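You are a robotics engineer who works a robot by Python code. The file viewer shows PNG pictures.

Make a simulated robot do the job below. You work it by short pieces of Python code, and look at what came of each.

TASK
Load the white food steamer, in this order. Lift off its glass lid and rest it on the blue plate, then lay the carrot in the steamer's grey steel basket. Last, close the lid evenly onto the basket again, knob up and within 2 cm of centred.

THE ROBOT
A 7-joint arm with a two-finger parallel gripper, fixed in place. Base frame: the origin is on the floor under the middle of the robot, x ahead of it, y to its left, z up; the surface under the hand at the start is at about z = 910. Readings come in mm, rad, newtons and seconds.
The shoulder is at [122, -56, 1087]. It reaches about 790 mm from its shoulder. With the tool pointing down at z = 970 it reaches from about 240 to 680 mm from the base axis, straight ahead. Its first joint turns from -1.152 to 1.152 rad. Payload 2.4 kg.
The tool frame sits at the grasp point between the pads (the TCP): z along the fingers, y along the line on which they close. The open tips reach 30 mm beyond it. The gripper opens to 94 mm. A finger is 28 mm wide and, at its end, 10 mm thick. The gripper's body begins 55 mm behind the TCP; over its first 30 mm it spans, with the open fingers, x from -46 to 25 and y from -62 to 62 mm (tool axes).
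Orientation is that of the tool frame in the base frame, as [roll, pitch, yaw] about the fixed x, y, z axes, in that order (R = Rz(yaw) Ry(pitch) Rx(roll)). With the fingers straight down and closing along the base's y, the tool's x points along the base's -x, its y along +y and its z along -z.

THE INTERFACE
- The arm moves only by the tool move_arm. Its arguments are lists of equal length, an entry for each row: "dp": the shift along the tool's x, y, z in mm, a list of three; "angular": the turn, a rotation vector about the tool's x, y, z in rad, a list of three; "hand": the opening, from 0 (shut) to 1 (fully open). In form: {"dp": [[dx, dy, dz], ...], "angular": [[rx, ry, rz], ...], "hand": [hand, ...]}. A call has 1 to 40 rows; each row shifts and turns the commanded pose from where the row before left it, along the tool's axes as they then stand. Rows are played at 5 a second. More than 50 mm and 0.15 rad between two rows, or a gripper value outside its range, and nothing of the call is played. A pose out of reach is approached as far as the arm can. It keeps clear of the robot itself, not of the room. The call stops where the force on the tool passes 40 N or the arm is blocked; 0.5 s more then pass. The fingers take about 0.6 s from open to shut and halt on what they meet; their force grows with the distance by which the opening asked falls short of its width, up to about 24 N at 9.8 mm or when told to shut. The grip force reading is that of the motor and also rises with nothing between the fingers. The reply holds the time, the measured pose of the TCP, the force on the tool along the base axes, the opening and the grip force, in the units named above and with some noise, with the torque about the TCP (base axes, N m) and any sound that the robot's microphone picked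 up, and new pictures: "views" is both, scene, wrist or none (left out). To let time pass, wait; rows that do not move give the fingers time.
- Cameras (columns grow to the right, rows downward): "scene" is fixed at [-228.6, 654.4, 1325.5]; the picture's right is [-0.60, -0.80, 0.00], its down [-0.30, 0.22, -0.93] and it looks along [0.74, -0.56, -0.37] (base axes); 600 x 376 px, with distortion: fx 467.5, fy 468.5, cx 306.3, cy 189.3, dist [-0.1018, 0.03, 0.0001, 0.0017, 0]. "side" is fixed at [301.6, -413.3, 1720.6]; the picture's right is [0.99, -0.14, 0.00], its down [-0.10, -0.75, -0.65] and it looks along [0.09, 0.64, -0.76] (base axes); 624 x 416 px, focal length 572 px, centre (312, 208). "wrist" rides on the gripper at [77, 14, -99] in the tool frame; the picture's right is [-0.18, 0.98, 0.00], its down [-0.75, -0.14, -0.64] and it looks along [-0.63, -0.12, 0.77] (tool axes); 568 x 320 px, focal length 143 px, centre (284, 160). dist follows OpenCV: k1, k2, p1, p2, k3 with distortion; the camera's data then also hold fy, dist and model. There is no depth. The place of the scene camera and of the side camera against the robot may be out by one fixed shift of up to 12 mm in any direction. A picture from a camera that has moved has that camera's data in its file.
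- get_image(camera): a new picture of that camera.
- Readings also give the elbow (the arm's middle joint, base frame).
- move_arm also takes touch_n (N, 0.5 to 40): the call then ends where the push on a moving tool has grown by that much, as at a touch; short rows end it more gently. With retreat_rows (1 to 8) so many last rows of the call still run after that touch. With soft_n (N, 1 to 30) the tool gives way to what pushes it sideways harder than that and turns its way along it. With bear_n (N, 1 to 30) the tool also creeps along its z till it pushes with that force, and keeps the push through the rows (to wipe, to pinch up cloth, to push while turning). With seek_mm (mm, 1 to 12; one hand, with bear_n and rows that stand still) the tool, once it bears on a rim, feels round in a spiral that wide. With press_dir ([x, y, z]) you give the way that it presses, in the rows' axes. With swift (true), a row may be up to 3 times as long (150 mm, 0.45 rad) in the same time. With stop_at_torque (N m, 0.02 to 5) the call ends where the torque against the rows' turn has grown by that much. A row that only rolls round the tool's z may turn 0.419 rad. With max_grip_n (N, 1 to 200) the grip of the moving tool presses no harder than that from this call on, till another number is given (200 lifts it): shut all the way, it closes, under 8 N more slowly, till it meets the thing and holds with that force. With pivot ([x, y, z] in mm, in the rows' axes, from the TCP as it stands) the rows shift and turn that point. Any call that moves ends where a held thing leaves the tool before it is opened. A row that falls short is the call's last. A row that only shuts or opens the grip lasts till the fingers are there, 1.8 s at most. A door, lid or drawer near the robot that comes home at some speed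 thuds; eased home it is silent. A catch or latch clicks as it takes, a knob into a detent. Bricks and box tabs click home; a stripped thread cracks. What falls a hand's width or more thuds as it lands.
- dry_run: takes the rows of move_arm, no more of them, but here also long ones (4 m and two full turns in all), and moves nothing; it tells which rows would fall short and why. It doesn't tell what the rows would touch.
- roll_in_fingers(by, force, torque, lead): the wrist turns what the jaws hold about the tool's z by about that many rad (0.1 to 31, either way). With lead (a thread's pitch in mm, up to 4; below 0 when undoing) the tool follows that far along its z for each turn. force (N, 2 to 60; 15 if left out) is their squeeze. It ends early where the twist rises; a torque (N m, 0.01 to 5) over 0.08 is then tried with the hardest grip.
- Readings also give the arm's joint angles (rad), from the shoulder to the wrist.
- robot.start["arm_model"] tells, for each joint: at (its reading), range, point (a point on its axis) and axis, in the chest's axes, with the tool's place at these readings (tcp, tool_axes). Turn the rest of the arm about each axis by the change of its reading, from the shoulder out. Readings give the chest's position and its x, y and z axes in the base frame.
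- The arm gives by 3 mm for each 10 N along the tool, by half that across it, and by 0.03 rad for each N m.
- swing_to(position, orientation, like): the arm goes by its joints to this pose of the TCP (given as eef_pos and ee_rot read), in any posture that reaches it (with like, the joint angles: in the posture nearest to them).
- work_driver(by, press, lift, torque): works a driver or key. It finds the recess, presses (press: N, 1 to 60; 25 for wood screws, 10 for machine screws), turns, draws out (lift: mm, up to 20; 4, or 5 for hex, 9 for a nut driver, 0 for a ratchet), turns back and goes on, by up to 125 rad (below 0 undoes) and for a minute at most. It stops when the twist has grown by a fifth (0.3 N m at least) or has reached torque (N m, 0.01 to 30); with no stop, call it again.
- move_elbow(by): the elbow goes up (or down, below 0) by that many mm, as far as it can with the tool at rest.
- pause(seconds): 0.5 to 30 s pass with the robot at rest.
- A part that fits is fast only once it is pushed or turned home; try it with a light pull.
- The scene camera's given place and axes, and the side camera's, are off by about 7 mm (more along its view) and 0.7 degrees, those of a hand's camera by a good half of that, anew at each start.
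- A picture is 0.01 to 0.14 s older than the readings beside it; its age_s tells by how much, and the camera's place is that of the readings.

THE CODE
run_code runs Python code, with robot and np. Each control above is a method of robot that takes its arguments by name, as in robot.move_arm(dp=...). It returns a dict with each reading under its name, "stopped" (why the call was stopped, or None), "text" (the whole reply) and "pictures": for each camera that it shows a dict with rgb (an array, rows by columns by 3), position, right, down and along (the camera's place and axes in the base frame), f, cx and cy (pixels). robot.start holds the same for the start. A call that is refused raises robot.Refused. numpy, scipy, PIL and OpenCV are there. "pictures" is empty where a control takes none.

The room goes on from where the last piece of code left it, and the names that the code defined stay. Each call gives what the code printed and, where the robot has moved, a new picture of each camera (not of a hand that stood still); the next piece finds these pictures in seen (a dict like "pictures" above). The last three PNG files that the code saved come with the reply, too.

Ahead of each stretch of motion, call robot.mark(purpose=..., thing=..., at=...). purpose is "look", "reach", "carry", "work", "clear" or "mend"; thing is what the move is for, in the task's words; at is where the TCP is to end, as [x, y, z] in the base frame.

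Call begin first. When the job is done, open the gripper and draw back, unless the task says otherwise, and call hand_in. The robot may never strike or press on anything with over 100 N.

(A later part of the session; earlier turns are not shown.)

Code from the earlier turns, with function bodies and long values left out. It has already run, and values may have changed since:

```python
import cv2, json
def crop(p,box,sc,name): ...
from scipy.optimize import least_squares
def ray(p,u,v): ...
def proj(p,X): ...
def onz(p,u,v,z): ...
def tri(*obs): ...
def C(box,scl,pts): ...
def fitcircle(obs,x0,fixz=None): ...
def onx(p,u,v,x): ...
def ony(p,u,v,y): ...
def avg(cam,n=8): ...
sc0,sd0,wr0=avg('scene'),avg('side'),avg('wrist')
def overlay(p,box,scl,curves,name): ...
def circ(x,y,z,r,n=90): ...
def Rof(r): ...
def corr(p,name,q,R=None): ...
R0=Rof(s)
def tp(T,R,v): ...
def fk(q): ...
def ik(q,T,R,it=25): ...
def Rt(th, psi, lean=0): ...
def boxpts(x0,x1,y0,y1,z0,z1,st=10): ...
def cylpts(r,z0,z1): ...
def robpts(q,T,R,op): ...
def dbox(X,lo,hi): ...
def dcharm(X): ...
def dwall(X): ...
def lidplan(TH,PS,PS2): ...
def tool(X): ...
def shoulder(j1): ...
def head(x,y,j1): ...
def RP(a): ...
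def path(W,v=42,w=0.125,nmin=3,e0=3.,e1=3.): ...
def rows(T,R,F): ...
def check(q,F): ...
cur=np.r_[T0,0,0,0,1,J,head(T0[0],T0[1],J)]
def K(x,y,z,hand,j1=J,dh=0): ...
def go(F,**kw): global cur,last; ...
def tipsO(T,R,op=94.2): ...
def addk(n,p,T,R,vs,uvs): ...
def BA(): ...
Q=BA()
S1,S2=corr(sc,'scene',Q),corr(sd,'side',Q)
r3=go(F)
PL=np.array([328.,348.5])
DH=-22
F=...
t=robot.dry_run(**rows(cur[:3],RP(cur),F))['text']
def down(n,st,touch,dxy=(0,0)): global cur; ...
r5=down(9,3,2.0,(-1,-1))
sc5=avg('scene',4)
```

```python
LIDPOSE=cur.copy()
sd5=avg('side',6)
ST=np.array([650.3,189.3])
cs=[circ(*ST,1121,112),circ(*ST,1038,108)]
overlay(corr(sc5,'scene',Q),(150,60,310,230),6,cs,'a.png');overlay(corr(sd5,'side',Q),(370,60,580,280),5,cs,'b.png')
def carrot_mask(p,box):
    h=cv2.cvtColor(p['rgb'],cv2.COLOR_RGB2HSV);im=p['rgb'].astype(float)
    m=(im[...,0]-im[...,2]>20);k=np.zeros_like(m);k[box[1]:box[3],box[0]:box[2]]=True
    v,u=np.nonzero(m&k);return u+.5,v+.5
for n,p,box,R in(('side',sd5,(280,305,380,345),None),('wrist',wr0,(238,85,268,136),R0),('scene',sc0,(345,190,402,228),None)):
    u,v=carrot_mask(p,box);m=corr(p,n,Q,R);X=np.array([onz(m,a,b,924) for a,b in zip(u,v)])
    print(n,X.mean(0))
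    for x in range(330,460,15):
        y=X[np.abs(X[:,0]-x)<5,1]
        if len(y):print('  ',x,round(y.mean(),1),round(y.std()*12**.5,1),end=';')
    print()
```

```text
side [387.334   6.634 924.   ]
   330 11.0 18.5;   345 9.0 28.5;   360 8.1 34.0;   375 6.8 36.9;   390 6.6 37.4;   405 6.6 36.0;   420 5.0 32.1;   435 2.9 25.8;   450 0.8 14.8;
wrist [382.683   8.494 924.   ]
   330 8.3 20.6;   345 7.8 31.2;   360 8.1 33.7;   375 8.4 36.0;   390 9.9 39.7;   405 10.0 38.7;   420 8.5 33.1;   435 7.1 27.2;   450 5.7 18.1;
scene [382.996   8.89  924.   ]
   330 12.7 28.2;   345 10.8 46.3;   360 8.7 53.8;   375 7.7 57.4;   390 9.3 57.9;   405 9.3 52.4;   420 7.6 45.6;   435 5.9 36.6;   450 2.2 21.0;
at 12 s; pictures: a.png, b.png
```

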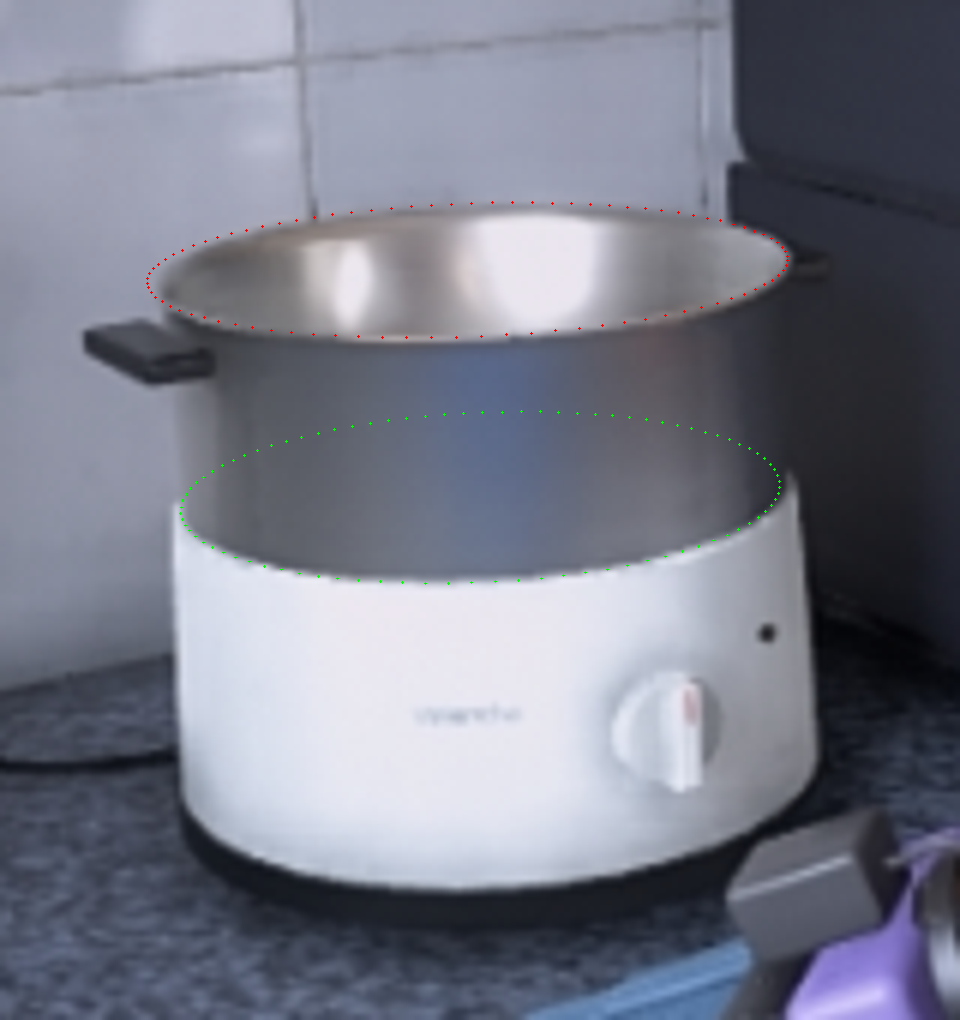

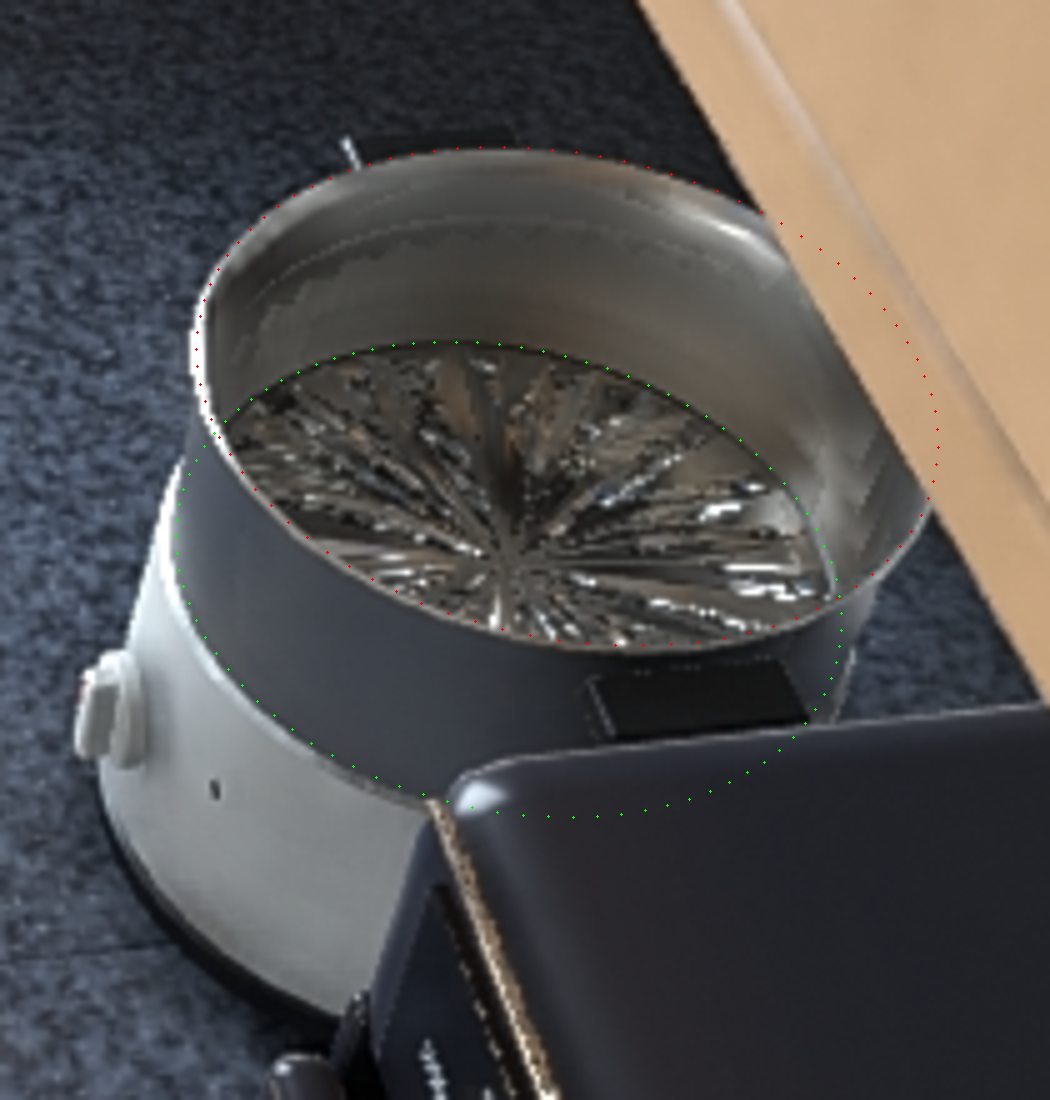

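```python
from scipy.optimize import minimize
import time
ST=np.array([650,188.5]);CHARM=np.array([558,212,1301.])
def dwall(X):
    a=np.abs(np.linalg.norm(X[:,:2]-ST,axis=1)-111)-3.5;b=X[:,2]-1121
    return np.hypot(np.maximum(a,0),np.maximum(b,0))+np.minimum(np.maximum(a,b),0)-X[:,3]
def edges(x0,x1,y0,y1,z0,z1,st=14):
    g=boxpts(x0,x1,y0,y1,z0,z1,st);k=sum((np.isclose(g[:,i],a)|np.isclose(g[:,i],b)).astype(int) for i,(a,b) in enumerate(((x0,x1),(y0,y1),(z0,z1))))
    return g[k>=2]
H=np.concatenate([edges(-25,25,-48,48,-55,-112),edges(-46,-25,-18,18,-62,-100),cylpts(34,-112,-145),edges(-14,14,-38,38,-55,29,25)])
H=np.r_[np.c_[H,np.zeros(len(H))],[[85,13,-108,19],[60,10,-120,8],[42,8,-130,8],[0,0,-160,29],[0,0,-180,26],[0,0,-198,32]]]
def rx(a):c,s_=np.cos(a),np.sin(a);return np.array([[1,0,0],[0,c,-s_],[0,s_,c]])
def ry(a):c,s_=np.cos(a),np.sin(a);return np.array([[c,0,s_],[0,1,0],[-s_,0,c]])
def rz(a):c,s_=np.cos(a),np.sin(a);return np.array([[c,-s_,0],[s_,c,0],[0,0,1]])
def Rt(th,psi,lean=0):
    return rz(np.radians(psi))@rx(np.radians(lean))@ry(-np.radians(th))@np.diag([-1,1,-1.])
def forearm(w,j1):
    sh=np.r_[shoulder(j1),1121];d=w-sh;h=np.hypot(*d[:2]);D=np.linalg.norm(d)
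    el=np.arctan2(d[2],h)-np.arccos(np.clip((270**2+D*D-292.4**2)/(2*270*D),-1,1))-0.098
    u=np.r_[d[:2]/h*np.cos(el),np.sin(el)]
    return np.c_[w-np.arange(30,180,15)[:,None]*u,np.full(10,34)],D
def carrotpts(tg):
    ax=Rt(tg,0).T@[1,0,0];t=np.linspace(-60,60,9)
    return np.c_[np.array([0,0,22])+t[:,None]*ax,14.5*np.sqrt(1-(t/72)**2)]
def clear(a,tg):
    R=RP(a);c=carrotpts(tg);h=np.r_[H,c];X=np.c_[h[:,:3]@R.T+a[:3],h[:,3]]
    f,D=forearm(a[:3]-198*R[:,2],0.1);A=np.r_[X,f]
    return np.array([dbox(A,[587,-900,1327],[900,900,2000]).min(),dcharm(A).min(),dbox(A,[512,-420,910],[890,-25,1215]).min(),dwall(X).min()]),D,X
def endpose(x,y,tg,dh,lean):
    a=np.r_[x,y,0,tg,dh,lean,0,.3,0];a[2]=1039+14.5-22*RP(a)[2,2];return a
rng=np.random.default_rng(0)
for lean in (0,10,20):
  for dh in (-90,-60,-30,0,20,40,60,90):
    best=None
    for k in range(4):
        o=minimize(lambda v:-(lambda c:min(c[0].min(),555-c[1]))(clear(endpose(v[0],v[1],v[2],dh,lean),v[2])),[650+rng.normal()*15,175+rng.normal()*15,rng.uniform(0,30)],method='Nelder-Mead',options=dict(maxfev=200))
        if best is None or o.fun<best.fun:best=o
    v=best.x;c=clear(endpose(*v,dh,lean),v[2]);print(lean,dh,v.round(),c[0].round(),round(c[1]))
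```

```text
0 -90 [632. 153.   0.] [ 17.   8. 114.   8.] 547
0 -60 [632. 145.   1.] [ 16.  12. 113.  12.] 543
0 -30 [652. 142.   7.] [ 17.  13. 112.  13.] 542
0 0 [668. 156.  13.] [ 19.  17. 110.  17.] 538
0 20 [641. 164.  15.] [ 21.  21. 106.  21.] 510
0 40 [630. 172.  16.] [21. 27. 85. 21.] 511
0 60 [639. 165.  18.] [21. 49. 60. 21.] 530
0 90 [611. 180.  12.] [19. 16. 85. 16.] 539
10 -90 [631. 187. -17.] [ 23.  34. 100.  24.] 528
10 -60 [655. 162.   2.] [ 17.  17. 111.  17.] 538
10 -30 [657. 160.  11.] [ 20.  21. 112.  20.] 522
10 0 [654. 185.  13.] [ 21.  21. 108.  21.] 534
10 20 [639. 172.  15.] [21. 40. 96. 21.] 527
10 40 [617. 186.  14.] [22. 28. 93. 22.] 533
10 60 [628. 169.  25.] [33. 75. 53. 17.] 538
10 90 [ 77. -38.  46.] [445. 433. 392. 431.] 163
20 -90 [652. 196. -13.] [ 29.  27. 106.  27.] 515
20 -60 [640. 192.  -9.] [26. 38. 96. 26.] 529
20 -30 [659. 192.  10.] [ 27.  27. 105.  27.] 523
20 0 [632. 189.  10.] [26. 42. 93. 25.] 530
20 20 [626. 182.  14.] [28. 55. 82. 21.] 534
20 40 [619. 177.  20.] [34. 69. 69. 17.] 538
20 60 [ 53. -59.  50.] [456. 440. 402. 428.] 154
20 90 [ 82. -35.  34.] [437. 434. 385. 431.] 170
at 12 s; pictures: none, as the robot has not moved
```

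```python
from scipy.interpolate import BSpline
def bsp(n,m):
    kn_=np.r_[[0]*3,np.linspace(0,1,n-2),[1]*3];return BSpline(kn_,np.eye(n),3)(np.linspace(0,1,m))
def optpath(dh,lean,tg0,xy,mid_t,mid_l,m=22,nfev=40):
    e=endpose(*xy,tg0,dh,lean)
    W0=np.array([[440,70,1150,mid_t-10,dh*.5,mid_l*.5],[520,120,1195,mid_t,dh,mid_l],[590,160,1190,mid_t,dh,mid_l],[620,170,1150,mid_t-5,dh,mid_l*.8],[e[0],e[1],1105,tg0+10,dh,(lean+mid_l)/2]],float)
    Bm=bsp(6,36)
    def build(v):
        e=endpose(v[0],v[1],v[2],v[3],v[4]);W=np.r_[W0[:1],v[5:].reshape(4,6),e[None,:6]]
        return np.c_[Bm@W,np.tile([0,.3,0],(36,1))],W
    def res(v):
        F,W=build(v);r=[]
        for a in F:
            c,D,_=clear(a,v[2]);r+=list(np.maximum(0,np.array([m+3,m+3,35,m-2])-c))+[max(0,D-545)]
        r+=list(0.03*(np.diff(W,axis=0)*[1,1,1,3,3,3]).ravel())+list(0.04*(np.diff(W,2,axis=0)*[1,1,1,3,3,3]).ravel())+[v[4]*0.5]
        return np.array(r)
    o=least_squares(res,np.r_[xy,tg0,dh,lean,W0[1:].ravel()],x_scale=np.r_[3,3,1,1,1,[3,3,3,1,1,1]*4],max_nfev=nfev)
    F,W=build(o.x);cs=np.array([clear(a,o.x[2])[0] for a in F])
    print(dh,round(o.cost,1),o.x[:5].round(1),cs.min(0).round());print(W.round())
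    return F,o.x
t=time.time();sol=[]
for args in ((20,0,15,(641,166),45,5),(45,0,16,(630,172),40,15)):
    sol.append(optpath(*args));print(time.time()-t)
```

```text
20 22.8 [636.9 165.6  21.3  33.3   0.1] [25. 25. 56. 19.]
[[ 440.   70. 1150.   35.   10.    2.]
 [ 536.  114. 1188.   41.   20.   -3.]
 [ 609.  150. 1199.   44.   27.   -8.]
 [ 637.  164. 1157.   41.   29.  -10.]
 [ 637.  163. 1099.   31.   30.   -7.]
 [ 637.  166. 1074.   21.   33.    0.]]
5.884856224060059
45 39.6 [639.7 167.4  26.8  45.7   1. ] [25. 32. 40. 17.]
[[ 440.   70. 1150.   30.   22.    8.]
 [ 530.  128. 1198.   43.   38.   12.]
 [ 594.  173. 1200.   56.   38.    9.]
 [ 618.  181. 1144.   53.   38.    8.]
 [ 634.  177. 1097.   36.   43.    7.]
 [ 640.  167. 1073.   27.   46.    1.]]
9.903670310974121
at 12 s; pictures: none, as the robot has not moved
```

```python
def AP(x,y,z,t,h,hand,lean=0,j1=.3): return np.r_[x,y,z,t,h-head(x,y,j1),lean,hand,j1,0.]
TG=21
CC=np.array([386,7.5,924.5])
g=CC-20*Rt(TG,-3)[:,2]
o=cur.copy();o[6]=.8
h0=head(cur[0],cur[1],.3)+cur[4]
F1=path([o,AP(cur[0]-2,cur[1]-3,1018,63,h0,.8),AP(352,190,1050,38,18,.75),AP(g[0]-2,g[1]+22,1018,23,-1,.65),AP(g[0]-2,g[1],985,TG,-3,.65)],v=42,e0=2.5,e1=2.5)
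F2=path([F1[-1],AP(*g,TG,-3,.65)],v=20)
E=sol[0][0]
F3=path(np.r_[[F2[-1],AP(g[0],g[1],990,TG,-3,0),AP(400,35,1085,26,14,0)],E[::3],E[-1:]])
q=check(r5['joint angles'],F1);q=check(q,F2);q=check(q,F3)
print(len(F1),len(F2),len(F3))
print(robot.dry_run(**rows(cur[:3],RP(cur),np.r_[F1,F2,F3][:40]))['text'])
```

```text
[316 339 991  66 -22   0] q [ 0.2  -1.58  0.65  2.39  0.68 -1.07 -0.07] e0 cab362 charm326 fry354 rim193 camrim327 low961
[ 315  337 1014   64  -22    0] q [ 0.19 -1.55  0.53  2.41  0.72 -0.96 -0.15] e0 cab367 charm312 fry354 rim193 camrim328 low988
[ 318  321 1031   58  -23    0] q [ 0.16 -1.5   0.37  2.44  0.83 -0.76 -0.29] e0 cab358 charm293 fry341 rim183 camrim327 low1003
[ 326  295 1039   53  -24    0] q [ 0.14 -1.43  0.26  2.47  0.99 -0.64 -0.43] e0 cab344 charm278 fry320 rim168 camrim323 low1010
[ 334  266 1045   48  -26    0] q [ 0.12 -1.35  0.16  2.51  1.17 -0.55 -0.6 ] e0 cab331 charm263 fry292 rim155 camrim318 low1014
[ 341  236 1048   44  -27    0] q [ 0.09 -1.24  0.07  2.54  1.37 -0.48 -0.79] e0 cab320 charm250 fry261 rim146 camrim312 low1017
[ 349  204 1050   40  -28    0] q [ 0.07 -1.12 -0.    2.57  1.6  -0.43 -1.03] e0 cab310 charm241 fry228 rim143 camrim307 low1018
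[ 356  169 1049   36  -27    0] q [ 0.11 -1.06 -0.05  2.57  1.85 -0.39 -1.29] e2 cab300 charm237 fry195 rim146 camrim301 low1017
[ 363  131 1045   32  -25    0] q [ 0.2  -1.02 -0.07  2.57  2.06 -0.36 -1.53] e0 cab291 charm236 fry163 rim152 camrim296 low1013
[ 370   94 1039   29  -23    0] q [ 0.3  -1.   -0.05  2.56  2.23 -0.34 -1.73] e0 cab286 charm237 fry135 rim148 camrim292 low1006
[ 375   57 1029   25  -19    0] q [ 0.41 -0.98 -0.02  2.55  2.36 -0.31 -1.89] e0 cab281 charm247 fry117 rim151 camrim291 low996
[ 377   23 1012   22  -16    0] q [ 0.49 -0.93  0.05  2.55  2.4  -0.26 -1.97] e0 cab275 charm264 fry95 rim162 camrim295 low979
[377  11 992  21 -14   0] q [ 0.5  -0.9   0.12  2.57  2.19 -0.19 -1.77] e1 cab280 charm272 fry86 rim168 camrim297 low959
[377   8 985  21 -14   0] q [ 0.52 -0.92  0.16  2.57  2.08 -0.18 -1.67] e0 cab281 charm275 fry84 rim169 camrim298 low952
[377   8 982  21 -14   0] q [ 0.54 -0.94  0.18  2.56  2.01 -0.17 -1.59] e0 cab281 charm276 fry83 rim169 camrim298 low949
[377   8 972  21 -14   0] q [ 0.65 -1.08  0.24  2.52  1.86 -0.18 -1.4 ] e0 cab282 charm279 fry83 rim169 camrim297 low939
[378   8 956  21 -14   0] q [ 0.82 -1.29  0.35  2.44  1.7  -0.18 -1.21] e0 cab284 charm284 fry83 rim168 camrim297 low923
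[379   8 946  21 -14   0] q [ 0.91 -1.39  0.41  2.4   1.63 -0.18 -1.12] e0 cab285 charm286 fry84 rim168 camrim296 low913
[379   8 943  21 -14   0] q [ 0.93 -1.41  0.43  2.38  1.61 -0.18 -1.1 ] e0 cab285 charm287 fry85 rim167 camrim296 low910
[379   8 950  21 -14   0] q [ 0.87 -1.35  0.39  2.41  1.65 -0.18 -1.15] e0 cab284 charm285 fry88 rim171 camrim296 low917
[379   8 969  21 -14   0] q [ 0.68 -1.13  0.27  2.5   1.83 -0.18 -1.37] e0 cab282 charm280 fry94 rim180 camrim296 low936
[ 379    9 1002   21  -13    0] q [ 0.51 -0.9   0.09  2.55  2.41 -0.23 -2.02] e0 cab273 charm268 fry93 rim182 camrim296 low969
[ 385   17 1038   23   -9    0] q [ 0.66 -1.09  0.02  2.43  2.71 -0.35 -2.38] e0 cab258 charm252 fry93 rim174 camrim294 low1005
[ 393   27 1066   24   -5    0] q [ 0.72 -1.17 -0.02  2.35  2.85 -0.41 -2.61] e0 cab244 charm232 fry101 rim161 camrim290 low1033
[ 403   38 1093   27    0    0] q [ 0.86 -1.33  0.    2.22  2.86 -0.47 -2.8 ] e28 cab221 charm212 fry100 rim146 camrim284 low1060
[ 415   50 1120   30    4    1] q [ 1.   -1.46  0.04  2.08  2.86 -0.49 -3.  ] e68 cab201 charm191 fry89 rim129 camrim276 low1086
[ 431   64 1142   34    8    2] q [ 1.06 -1.5   0.07  1.98  2.86 -0.49 -3.  ] e73 cab179 charm168 fry77 rim109 camrim263 low1109
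[ 460   80 1160   37   13    2] q [ 1.06 -1.48  0.13  1.85  2.86 -0.49 -3.  ] e89 cab147 charm136 fry67 rim78 camrim237 low1127
[ 495   95 1171   38   16   -1] q [ 1.03 -1.44  0.21  1.72  2.86 -0.49 -3.  ] e98 cab114 charm102 fry60 rim50 camrim205 low1138
[ 529  111 1181   40   19   -3] q [ 1.   -1.4   0.29  1.59  2.86 -0.49 -3.  ] e118 cab82 charm69 fry58 rim35 camrim175 low1149
[ 564  128 1189   42   23   -5] q [ 0.97 -1.35  0.38  1.45  2.86 -0.49 -3.  ] e141 cab51 charm41 fry72 rim37 camrim145 low1156
[ 599  145 1188   43   26   -7] q [ 0.91 -1.29  0.48  1.31  2.86 -0.49 -3.  ] e164 cab34 charm26 fry80 rim59 camrim115 low1156
[ 627  159 1166   41   29   -9] q [ 0.84 -1.21  0.58  1.23  2.86 -0.49 -3.  ] e177 cab27 charm29 fry78 rim62 camrim82 low1133
[ 635  163 1128   36   30   -8] q [ 0.78 -1.15  0.66  1.19  2.86 -0.54 -3.  ] e181 cab31 charm45 fry76 rim33 camrim54 low1094
[ 637  164 1099   30   31   -5] q [ 0.73 -1.1   0.72  1.13  2.86 -0.65 -3.  ] e195 cab28 charm51 fry76 rim20 camrim39 low1065
[ 637  165 1084   25   32   -2] q [ 0.69 -1.05  0.76  1.07  2.86 -0.75 -3.  ] e212 cab24 charm48 fry75 rim20 camrim31 low1050
[ 637  165 1076   22   33   -1] q [ 0.66 -1.02  0.79  1.03  2.86 -0.82 -3.  ] e224 cab23 charm46 fry75 rim19 camrim27 low1043
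[ 637  166 1074   21   33    0] q [ 0.66 -1.01  0.8   1.01  2.86 -0.84 -3.  ] e229 cab22 charm46 fry74 rim19 camrim26 low1041
14 5 19
would fall short: row 25, 26, 27, 28, 29, 30, 31, 32, 33, 34, 35, 36, 37 (row 25: joint 1, 5 at its end (1 is at the shoulder); short by 11.0 mm and 0.052 rad; another posture of the arm reaches the last pose)
at 12 s; pictures: scene, wrist, side
```

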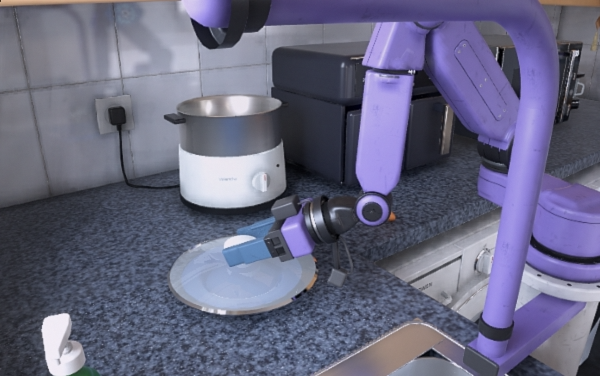

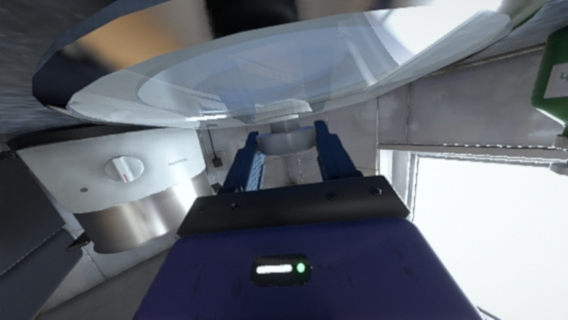

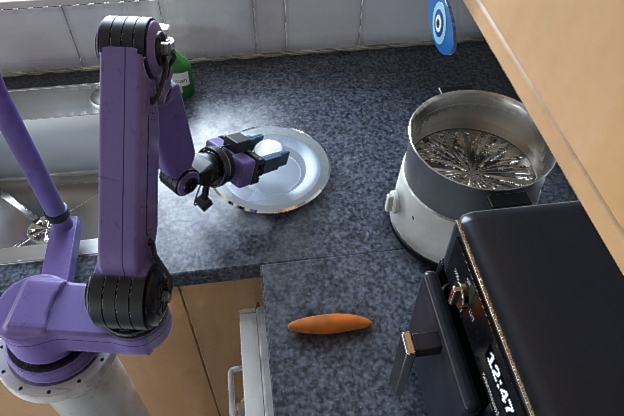

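```python
def DP(x,y,z,t,dh,hand,lean=0,j1=.3): return np.r_[x,y,z,t,dh,lean,hand,j1,0.]
TG=20
g=CC+[0,0,1.5]-20*Rt(TG,-2)[:,2]
F1=path([o,DP(cur[0],cur[1]-3,1018,62,-17,.8),DP(345,260,1055,43,-3,.78),DP(372,140,1055,26,-2,.7),AP(g[0],g[1]+22,1018,TG,2,.65),AP(g[0]-1,g[1],985,TG,-2,.65)],v=42,e0=2.5,e1=2.5)
F2=path([F1[-1],AP(*g,TG,-2,.65)],v=20)
F3=path(np.r_[[F2[-1],AP(g[0],g[1],990,TG,-2,0),AP(400,35,1085,26,16,0)],E[::3],E[-1:]])
q=check(r5['joint angles'],F1);q=check(q,F2);q=check(q,F3)
print(len(F1),len(F2),len(F3))
print(robot.dry_run(**rows(cur[:3],RP(cur),np.r_[F1,F2,F3][:40]))['text'])
```

```text
[317 339 991  66 -21   0] q [ 0.21 -1.57  0.65  2.39  0.65 -1.06 -0.07] e0 cab360 charm324 fry352 rim193 camrim325 low962
[ 317  337 1013   63  -18    0] q [ 0.22 -1.54  0.52  2.42  0.59 -0.93 -0.13] e0 cab360 charm308 fry345 rim192 camrim321 low987
[ 320  326 1032   58  -13    0] q [ 0.23 -1.47  0.37  2.43  0.49 -0.7  -0.19] e0 cab352 charm284 fry327 rim186 camrim310 low1004
[ 330  302 1046   51   -7    0] q [ 0.27 -1.39  0.24  2.43  0.39 -0.45 -0.22] e0 cab326 charm257 fry300 rim169 camrim294 low1016
[ 342  269 1054   45   -3    0] q [ 0.32 -1.32  0.15  2.41  0.34 -0.21 -0.26] e0 cab302 charm235 fry269 rim147 camrim281 low1023
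[ 351  238 1055   39   -3    0] q [ 0.2  -1.09  0.04  2.47  0.5  -0.06 -0.47] e0 cab289 charm225 fry246 rim132 camrim277 low1023
[ 360  205 1055   34   -2    0] q [-0.02 -0.69 -0.08  2.54  0.41  0.09 -0.47] e0 cab279 charm216 fry223 rim123 camrim275 low1022
[ 367  171 1055   29   -2    0] q [-0.07 -0.49 -0.12  2.55  0.28  0.22 -0.38] e0 cab270 charm209 fry195 rim121 camrim275 low1022
[ 372  135 1055   26   -2    0] q [-0.06 -0.39 -0.15  2.54  0.2   0.31 -0.32] e0 cab262 charm210 fry165 rim129 camrim278 low1022
[ 375  109 1052   24   -4    0] q [-0.07 -0.29 -0.16  2.56  0.14  0.34 -0.24] e0 cab259 charm218 fry142 rim142 camrim283 low1019
[ 377   88 1047   22   -7    0] q [-0.08 -0.2  -0.16  2.57  0.08  0.35 -0.15] e1 cab257 charm223 fry127 rim154 camrim286 low1014
[ 378   70 1040   21  -10    0] q [-0.1  -0.12 -0.14  2.57  0.03  0.34 -0.05] e8 cab254 charm230 fry116 rim154 camrim287 low1007
[ 379   50 1030   20  -12    0] q [-0.11 -0.03 -0.11  2.57 -0.02  0.3   0.04] e18 cab251 charm236 fry110 rim155 camrim289 low997
[ 379   24 1012   20  -13    0] q [-0.11  0.06 -0.05  2.57 -0.06  0.21  0.09] e37 cab248 charm242 fry95 rim162 camrim292 low979
[378  12 992  20 -13   0] q [-0.11  0.11  0.03  2.57 -0.07  0.1   0.08] e54 cab249 charm247 fry86 rim167 camrim296 low959
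[378   8 985  20 -13   0] q [-0.11  0.13  0.06  2.57 -0.06  0.06  0.07] e59 cab250 charm249 fry83 rim169 camrim297 low952
[378   8 982  20 -13   0] q [-0.11  0.14  0.08  2.57 -0.05  0.04  0.06] e60 cab250 charm250 fry83 rim169 camrim297 low949
[378   8 973  20 -13   0] q [-0.13  0.16  0.12  2.57 -0.06 -0.01  0.06] e64 cab252 charm251 fry83 rim169 camrim296 low940
[379   8 957  20 -13   0] q [-0.17  0.24  0.21  2.57 -0.12 -0.1   0.08] e67 cab252 charm253 fry83 rim168 camrim296 low924
[379   8 948  20 -13   0] q [-0.24  0.37  0.27  2.57 -0.2  -0.15  0.11] e62 cab252 charm255 fry84 rim168 camrim296 low915
[379   8 945  20 -13   0] q [-0.33  0.51  0.3   2.57 -0.31 -0.17  0.17] e52 cab255 charm258 fry84 rim168 camrim296 low912
[379   8 952  20 -13   0] q [-0.36  0.56  0.27  2.57 -0.44 -0.13  0.29] e46 cab259 charm260 fry88 rim171 camrim296 low919
[379   8 973  20 -13   0] q [-0.15  0.21  0.13  2.57 -0.52 -0.02  0.5 ] e61 cab252 charm252 fry92 rim181 camrim296 low940
[ 380    9 1007   20  -12    0] q [ 0.08 -0.2  -0.02  2.57 -0.26  0.18  0.39] e39 cab249 charm249 fry92 rim181 camrim296 low974
[ 386   18 1042   22   -7    0] q [ 0.19 -0.39 -0.13  2.57 -0.12  0.32  0.22] e0 cab254 charm249 fry92 rim172 camrim294 low1009
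[ 394   28 1068   24   -2    0] q [ 0.27 -0.51 -0.18  2.5  -0.04  0.39  0.07] e0 cab241 charm230 fry101 rim160 camrim290 low1035
[ 405   40 1098   27    2    0] q [ 0.34 -0.63 -0.2   2.41  0.05  0.46 -0.08] e0 cab217 charm209 fry96 rim144 camrim283 low1065
[ 420   55 1128   31    6    2] q [ 0.44 -0.75 -0.19  2.3   0.18  0.49 -0.24] e0 cab194 charm184 fry84 rim123 camrim272 low1095
[ 444   72 1153   35   11    2] q [ 0.53 -0.85 -0.11  2.16  0.32  0.51 -0.43] e0 cab163 charm153 fry71 rim94 camrim252 low1120
[ 480   89 1166   38   14    0] q [ 0.52 -0.84 -0.01  2.02  0.36  0.53 -0.54] e0 cab128 charm117 fry64 rim61 camrim219 low1134
[ 516  105 1177   40   18   -2] q [ 0.51 -0.83  0.09  1.87  0.39  0.54 -0.64] e0 cab94 charm81 fry56 rim41 camrim186 low1145
[ 553  122 1187   41   22   -4] q [ 0.49 -0.8   0.2   1.71  0.44  0.57 -0.75] e0 cab60 charm49 fry67 rim33 camrim155 low1154
[ 590  140 1190   43   25   -7] q [ 0.46 -0.77  0.33  1.55  0.47  0.61 -0.86] e0 cab35 charm29 fry83 rim53 camrim123 low1157
[ 623  157 1173   42   28   -9] q [ 0.42 -0.72  0.46  1.41  0.47  0.63 -0.92] e0 cab25 charm26 fry92 rim67 camrim88 low1139
[ 635  162 1133   37   30   -8] q [ 0.37 -0.68  0.55  1.35  0.4   0.66 -0.88] e0 cab18 charm43 fry92 rim36 camrim57 low1100
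[ 637  164 1101   30   31   -5] q [ 0.32 -0.62  0.64  1.28  0.33  0.76 -0.83] e0 cab20 charm40 fry88 rim20 camrim40 low1067
[ 637  165 1084   25   32   -2] q [ 0.28 -0.57  0.71  1.19  0.3   0.88 -0.81] e0 cab22 charm38 fry88 rim20 camrim32 low1051
[ 637  165 1076   22   33   -1] q [ 0.25 -0.54  0.75  1.13  0.28  0.97 -0.8 ] e0 cab23 charm37 fry87 rim19 camrim28 low1043
[ 637  166 1074   21   33    0] q [ 0.24 -0.53  0.77  1.1   0.28  0.99 -0.79] e0 cab23 charm37 fry87 rim19 camrim26 low1041
16 5 18
every row is in reach
at 12 s; pictures: scene, wrist, side
```

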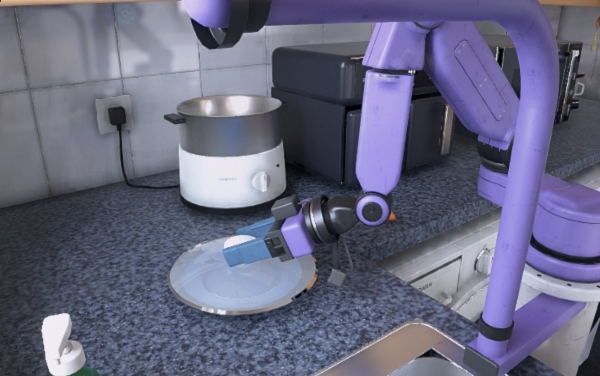

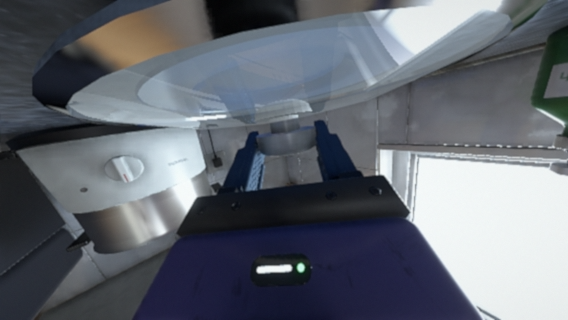

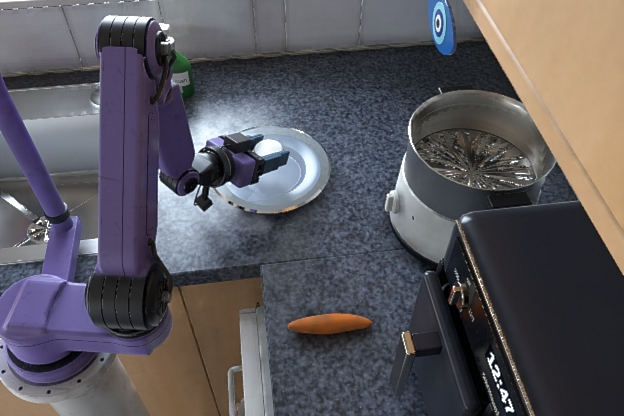

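```python
o=cur.copy();o[2]-=.8;o[6]=.8
F1=path([o,DP(cur[0],cur[1]-3,1018,62,-16,.8),DP(345,262,1055,43,-1,.78),DP(374,140,1055,26,0,.7),AP(g[0],g[1]+22,1018,TG,3,.65),AP(g[0]-1,g[1],985,TG,-2,.65)],v=42,w=.135,e0=2.5,e1=2.5)
F2=path([F1[-1],AP(*g,TG,-2,.65)],v=20)
t=robot.dry_run(**rows(cur[:3],RP(cur),np.r_[F1,F2,F3][:40]))['text'];print(t,len(F1))
if 'every row' in t:
    robot.mark(purpose='clear',thing='glass lid',at=o[:3].round().tolist())
    r6=go(np.array([o,o]),views='none')
    if r6['grip_width']>68:
        robot.mark(purpose='reach',thing='carrot',at=g.round().tolist())
        r7=go(F1)
```

```text
every row is in reach 15
time: 13.1
eef_pos: [316.9, 339.8, 981.7]
ee_rot: [3.142, 1.161, -2.419]
force: [0.5, 0.4, 0.4]
ft_torque: [-0.02, -0.01, -0.01]
grip_width: 74.9
grasp_force: 0.0
joint angles: [0.208, -1.581, 0.691, 2.379, 0.672, -1.105, -0.049]
elbow: [166.6, 174.5, 1328.7]
joints allow a turn about the tool's z of: [3.142, -2.967]
chest position: [0.5, -0.1, 1121.0]
chest axes: [[1.0, 0.0, 0.0], [0.0, 1.0, 0.0], [0.0, 0.0, 1.0]]
stopped None pos err [-0.1  0.5 -0.6] rot err [ 0.    -0.    -0.003]
time: 16.7
eef_pos: [378.3, 8.1, 983.6]
ee_rot: [-3.14, 0.348, 3.111]
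force: [-0.2, -0.8, -0.5]
ft_torque: [-0.01, 0.01, -0.03]
grip_width: 61.8
grasp_force: 0.1
joint angles: [0.494, -0.859, 0.161, 2.559, -0.925, 0.168, 1.292]
elbow: [186.2, -39.6, 1403.1]
joints allow a turn about the tool's z of: [1.745, -4.189]
chest position: [0.5, -0.1, 1121.0]
chest axes: [[1.0, 0.0, 0.0], [0.0, 1.0, 0.0], [0.0, 0.0, 1.0]]
stopped None pos err [ 0.136  0.361 -1.4  ] rot err [-0.001  0.001  0.004]
at 17 s; pictures: scene, wrist, side
```

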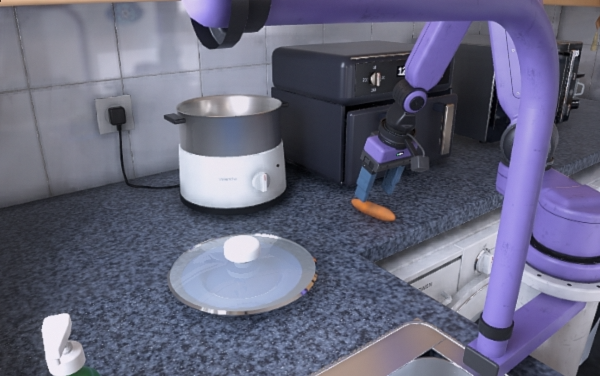

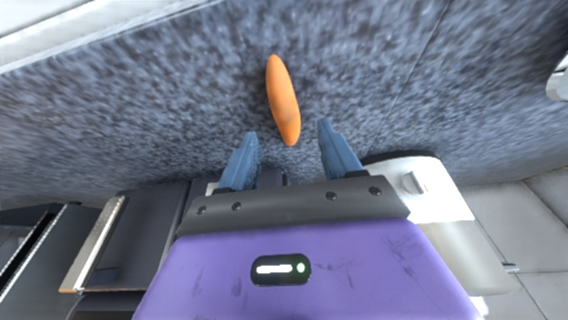

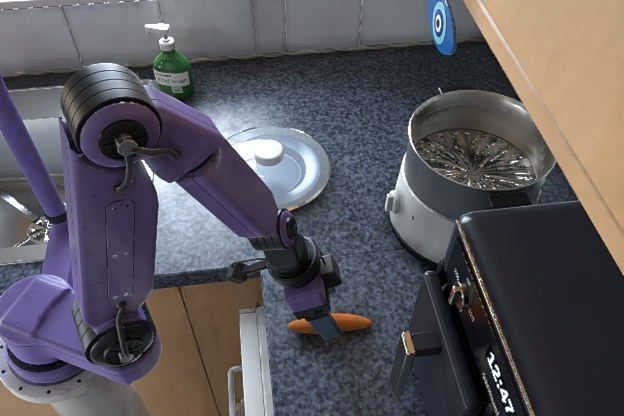

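```python
wr7,sc7,sd7=avg('wrist',5),avg('scene',5),avg('side',5)
T7=np.array(r7['eef_pos']);R7=Rof(r7);W7=corr(wr7,'wrist',Q,R7)
u,v=carrot_mask(wr7,(255,45,310,155));X=np.array([onz(W7,a,b,925) for a,b in zip(u,v)])
for x in range(330,460,15):
    y=X[np.abs(X[:,0]-x)<5,1]
    if len(y):print(x,round(y.mean(),1),round(y.std()*12**.5,1),end='; ')
print()
print(tri((W7,u[v<v.min()+1].mean(),v.min()),(S2,200+438/5,110+1083/5),(S1,160+1178/5,180+190/5)))
print(tri((W7,u[v>v.max()-1].mean(),v.max()),(S2,200+862/5,110+1066/5),(S1,160+957/5,180+103/5)))
cs=[tipsO(T7,R7,61.8),tipsO(g,R7,61.8),CC[None]]
overlay(W7,(200,30,380,190),6,cs,'a.png');overlay(corr(sc7,'scene',Q),(330,110,450,240),8,cs,'b.png')
print(robot.dry_run(**rows(cur[:3],RP(cur),np.r_[F2,F3]))['text'])
```

```text
330 8.2 14.5; 345 7.3 24.2; 360 7.0 28.9; 375 7.0 31.7; 390 7.4 33.1; 405 7.9 32.0; 420 6.8 28.3; 435 5.0 22.1; 450 3.2 11.5; 
(array([322.02 ,   8.932, 928.862]), [0.6, 0.9, 0.3])
(array([456.423,   1.817, 918.368]), [2.3, 1.8, 2.1])
every row is in reach
at 17 s; pictures: scene, wrist, side, a.png, b.png
```

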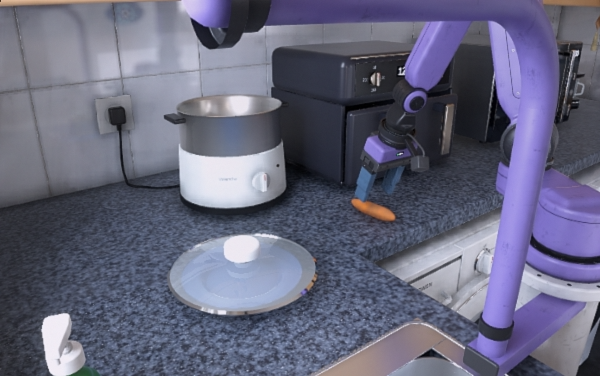

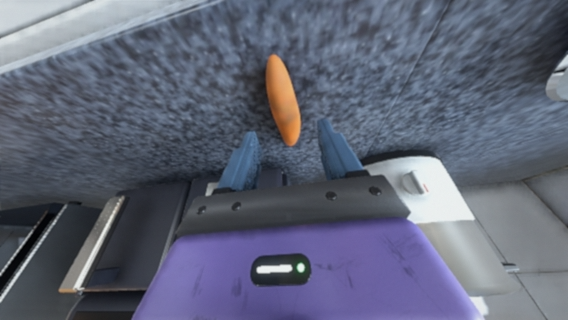

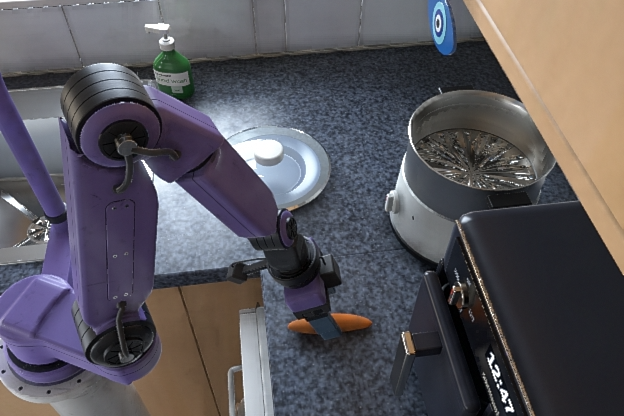

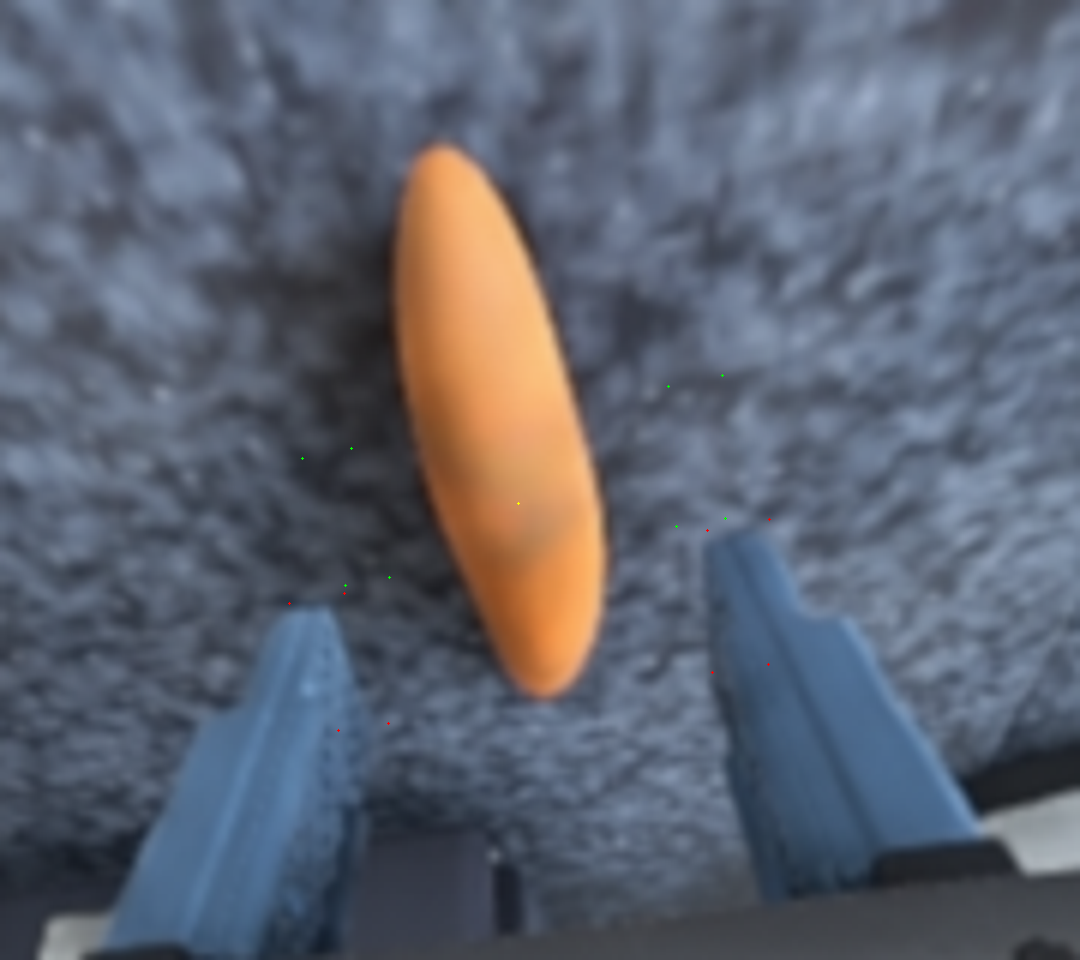

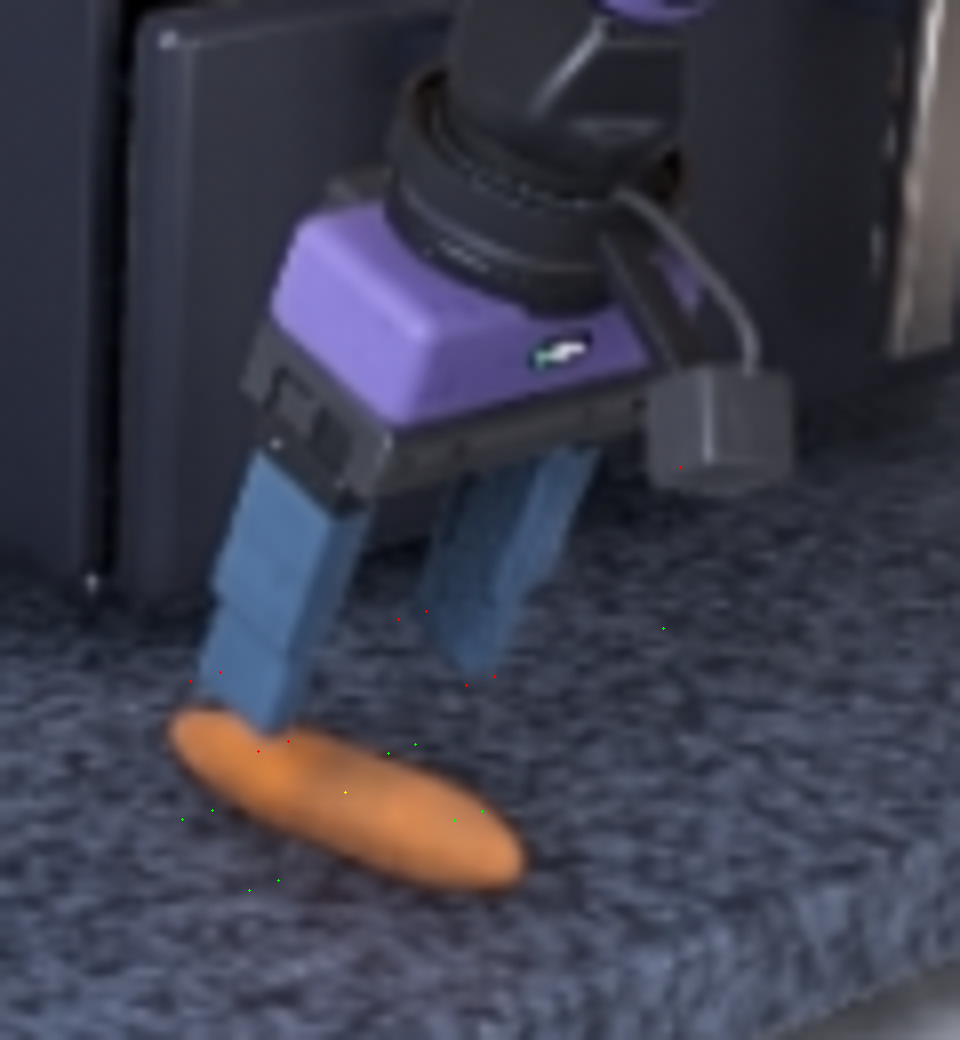

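```python
g=np.array([379,7.2,945.6])
F2=path([cur,AP(*g,TG,-2,.55)],v=20,e0=1.5,e1=3)
cl=F2[-1].copy();cl[6]=0
r8=go(np.r_[F2,[cl]],max_grip_n=18)
sc8=avg('scene',4);crop(sc8,(330,130,450,240),8,'a.png')
E=sol[0][0];print(E[:,:6].round())
```

```text
time: 19.0
eef_pos: [379.9, 7.3, 944.3]
ee_rot: [3.14, 0.352, 3.112]
force: [-0.3, 0.1, 0.4]
ft_torque: [-0.03, 0.0, 0.0]
grip_width: 28.5
grasp_force: 11.8
joint angles: [0.871, -1.33, 0.41, 2.407, -1.494, 0.162, 1.958]
elbow: [211.0, -38.2, 1375.6]
joints allow a turn about the tool's z of: [1.396, -5.585]
chest position: [0.5, -0.1, 1121.0]
chest axes: [[1.0, 0.0, 0.0], [0.0, 1.0, 0.0], [0.0, 0.0, 1.0]]
stopped None pos err [ 0.9  0.1 -1.3] rot err [ 0.001 -0.003  0.006]
[[ 440.   70. 1150.   35.   10.    2.]
 [ 464.   81. 1159.   36.   13.    1.]
 [ 485.   91. 1167.   38.   15.   -0.]
 [ 503.   99. 1173.   39.   17.   -1.]
 [ 520.  107. 1179.   40.   18.   -2.]
 [ 535.  114. 1183.   41.   20.   -3.]
 [ 548.  120. 1186.   41.   21.   -4.]
 [ 559.  125. 1188.   42.   22.   -5.]
 [ 569.  130. 1190.   42.   23.   -5.]
 [ 577.  134. 1190.   42.   24.   -6.]
 [ 585.  138. 1190.   43.   25.   -6.]
 [ 592.  141. 1190.   43.   26.   -7.]
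 [ 598.  144. 1189.   43.   26.   -7.]
 [ 603.  147. 1187.   43.   27.   -7.]
 [ 608.  149. 1185.   43.   27.   -8.]
 [ 612.  151. 1183.   43.   27.   -8.]
 [ 616.  153. 1180.   42.   28.   -8.]
 [ 619.  155. 1177.   42.   28.   -8.]
 [ 622.  156. 1174.   42.   28.   -9.]
 [ 625.  158. 1170.   41.   29.   -9.]
 [ 627.  159. 1166.   41.   29.   -9.]
 [ 629.  160. 1161.   40.   29.   -9.]
 [ 630.  160. 1156.   40.   29.   -9.]
 [ 632.  161. 1151.   39.   29.   -9.]
 [ 633.  162. 1145.   38.   29.   -9.]
 [ 634.  162. 1140.   38.   30.   -9.]
 [ 635.  162. 1133.   37.   30.   -8.]
 [ 635.  163. 1127.   36.   30.   -8.]
 [ 636.  163. 1120.   34.   30.   -7.]
 [ 636.  163. 1114.   33.   30.   -7.]
 [ 637.  163. 1107.   32.   31.   -6.]
 [ 637.  164. 1100.   30.   31.   -5.]
 [ 637.  164. 1094.   28.   31.   -4.]
 [ 637.  164. 1087.   26.   32.   -3.]
 [ 637.  165. 1080.   24.   33.   -2.]
 [ 637.  166. 1074.   21.   33.    0.]]
at 19 s; pictures: scene, wrist, side, a.png
```

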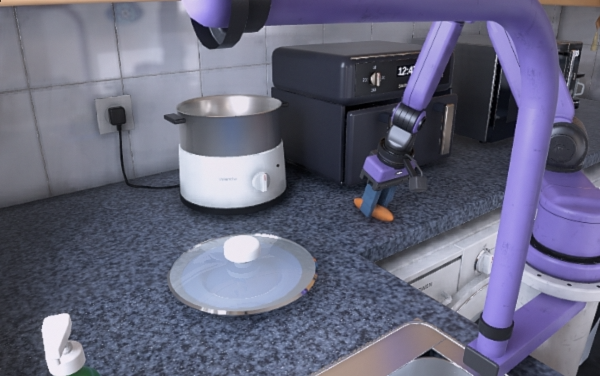

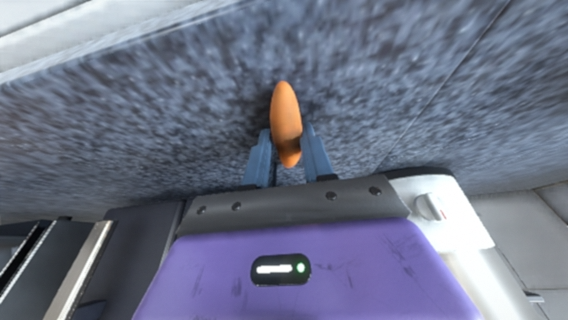

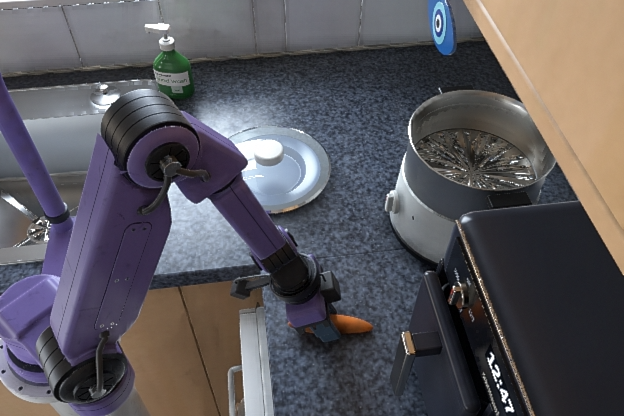

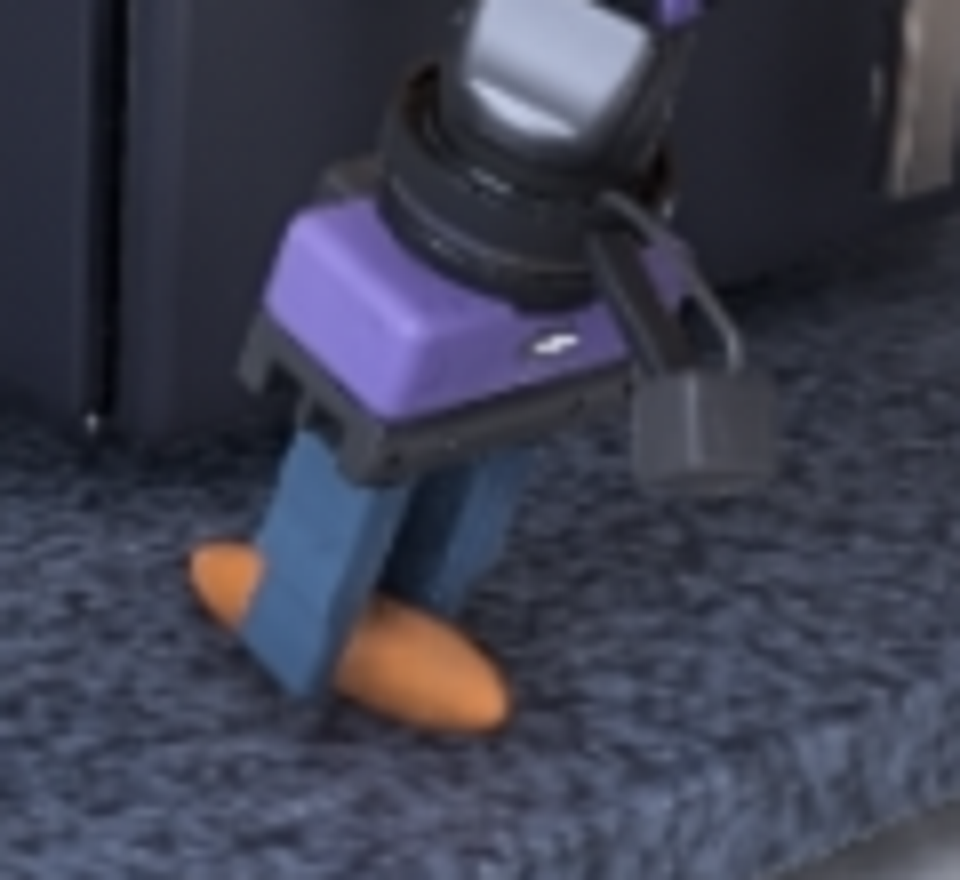

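```python
F3=path(np.r_[[cur,AP(g[0]+1,g[1]+1,990,TG,-1,0),AP(400,38,1085,26,16,0)],E[[0,3,6,9]]],v=42,e0=3,e1=3)
F4=path(E[[9,12,15,18,21,24,27,30,33,35]],v=20,w=.08)
t=robot.dry_run(**rows(cur[:3],RP(cur),np.r_[F3,F4]))['text'];print(t,len(F3))
for a in F3: print(a[:6].round(),clear(a,TG)[0].round())
if 'every row' in t:
    robot.mark(purpose='carry',thing='carrot',at=E[-1,:3].round().tolist())
    r9=go(F3)
```

```text
every row is in reach 13
[379.   7. 953.  20. -13.   0.] [274. 279.  64. 152.]
[379.   8. 973.  20. -12.   0.] [280. 280.  64. 151.]
[ 381.   10. 1008.   20.  -11.    0.] [273. 269.  64. 146.]
[ 388.   21. 1044.   22.   -6.    0.] [259. 246.  70. 129.]
[ 396.   33. 1073.   25.   -2.    0.] [236. 225.  81. 111.]
[ 407.   46. 1104.   28.    3.    0.] [212. 203.  80.  91.]
[ 423.   59. 1133.   32.    7.    2.] [188. 176.  78.  69.]
[ 450.   75. 1156.   36.   11.    2.] [157. 135.  69.  48.]
[ 486.   91. 1168.   38.   15.   -0.] [122. 105.  62.  37.]
[ 522.  108. 1179.   40.   19.   -2.] [88. 76. 56. 33.]
[ 553.  122. 1187.   41.   22.   -4.] [60. 49. 67. 29.]
[ 571.  131. 1190.   42.   24.   -5.] [44. 37. 67. 25.]
[ 577.  134. 1190.   42.   24.   -6.] [40. 34. 65. 25.]
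time: 22.1
eef_pos: [578.9, 133.6, 1190.3]
ee_rot: [-3.01, 0.735, -2.264]
force: [0.1, -0.3, -0.2]
ft_torque: [0.02, -0.03, -0.02]
grip_width: 28.4
grasp_force: 16.4
joint angles: [0.661, -1.002, 0.353, 1.497, 0.407, 0.618, -0.738]
elbow: [224.0, -44.3, 1384.4]
joints allow a turn about the tool's z of: [4.014, -2.269]
chest position: [0.5, -0.1, 1121.0]
chest axes: [[1.0, 0.0, 0.0], [0.0, 1.0, 0.0], [0.0, 0.0, 1.0]]
stopped None pos err [ 1.523 -0.556  0.066] rot err [ 0.002  0.003 -0.003]
at 22 s; pictures: scene, wrist, side
```

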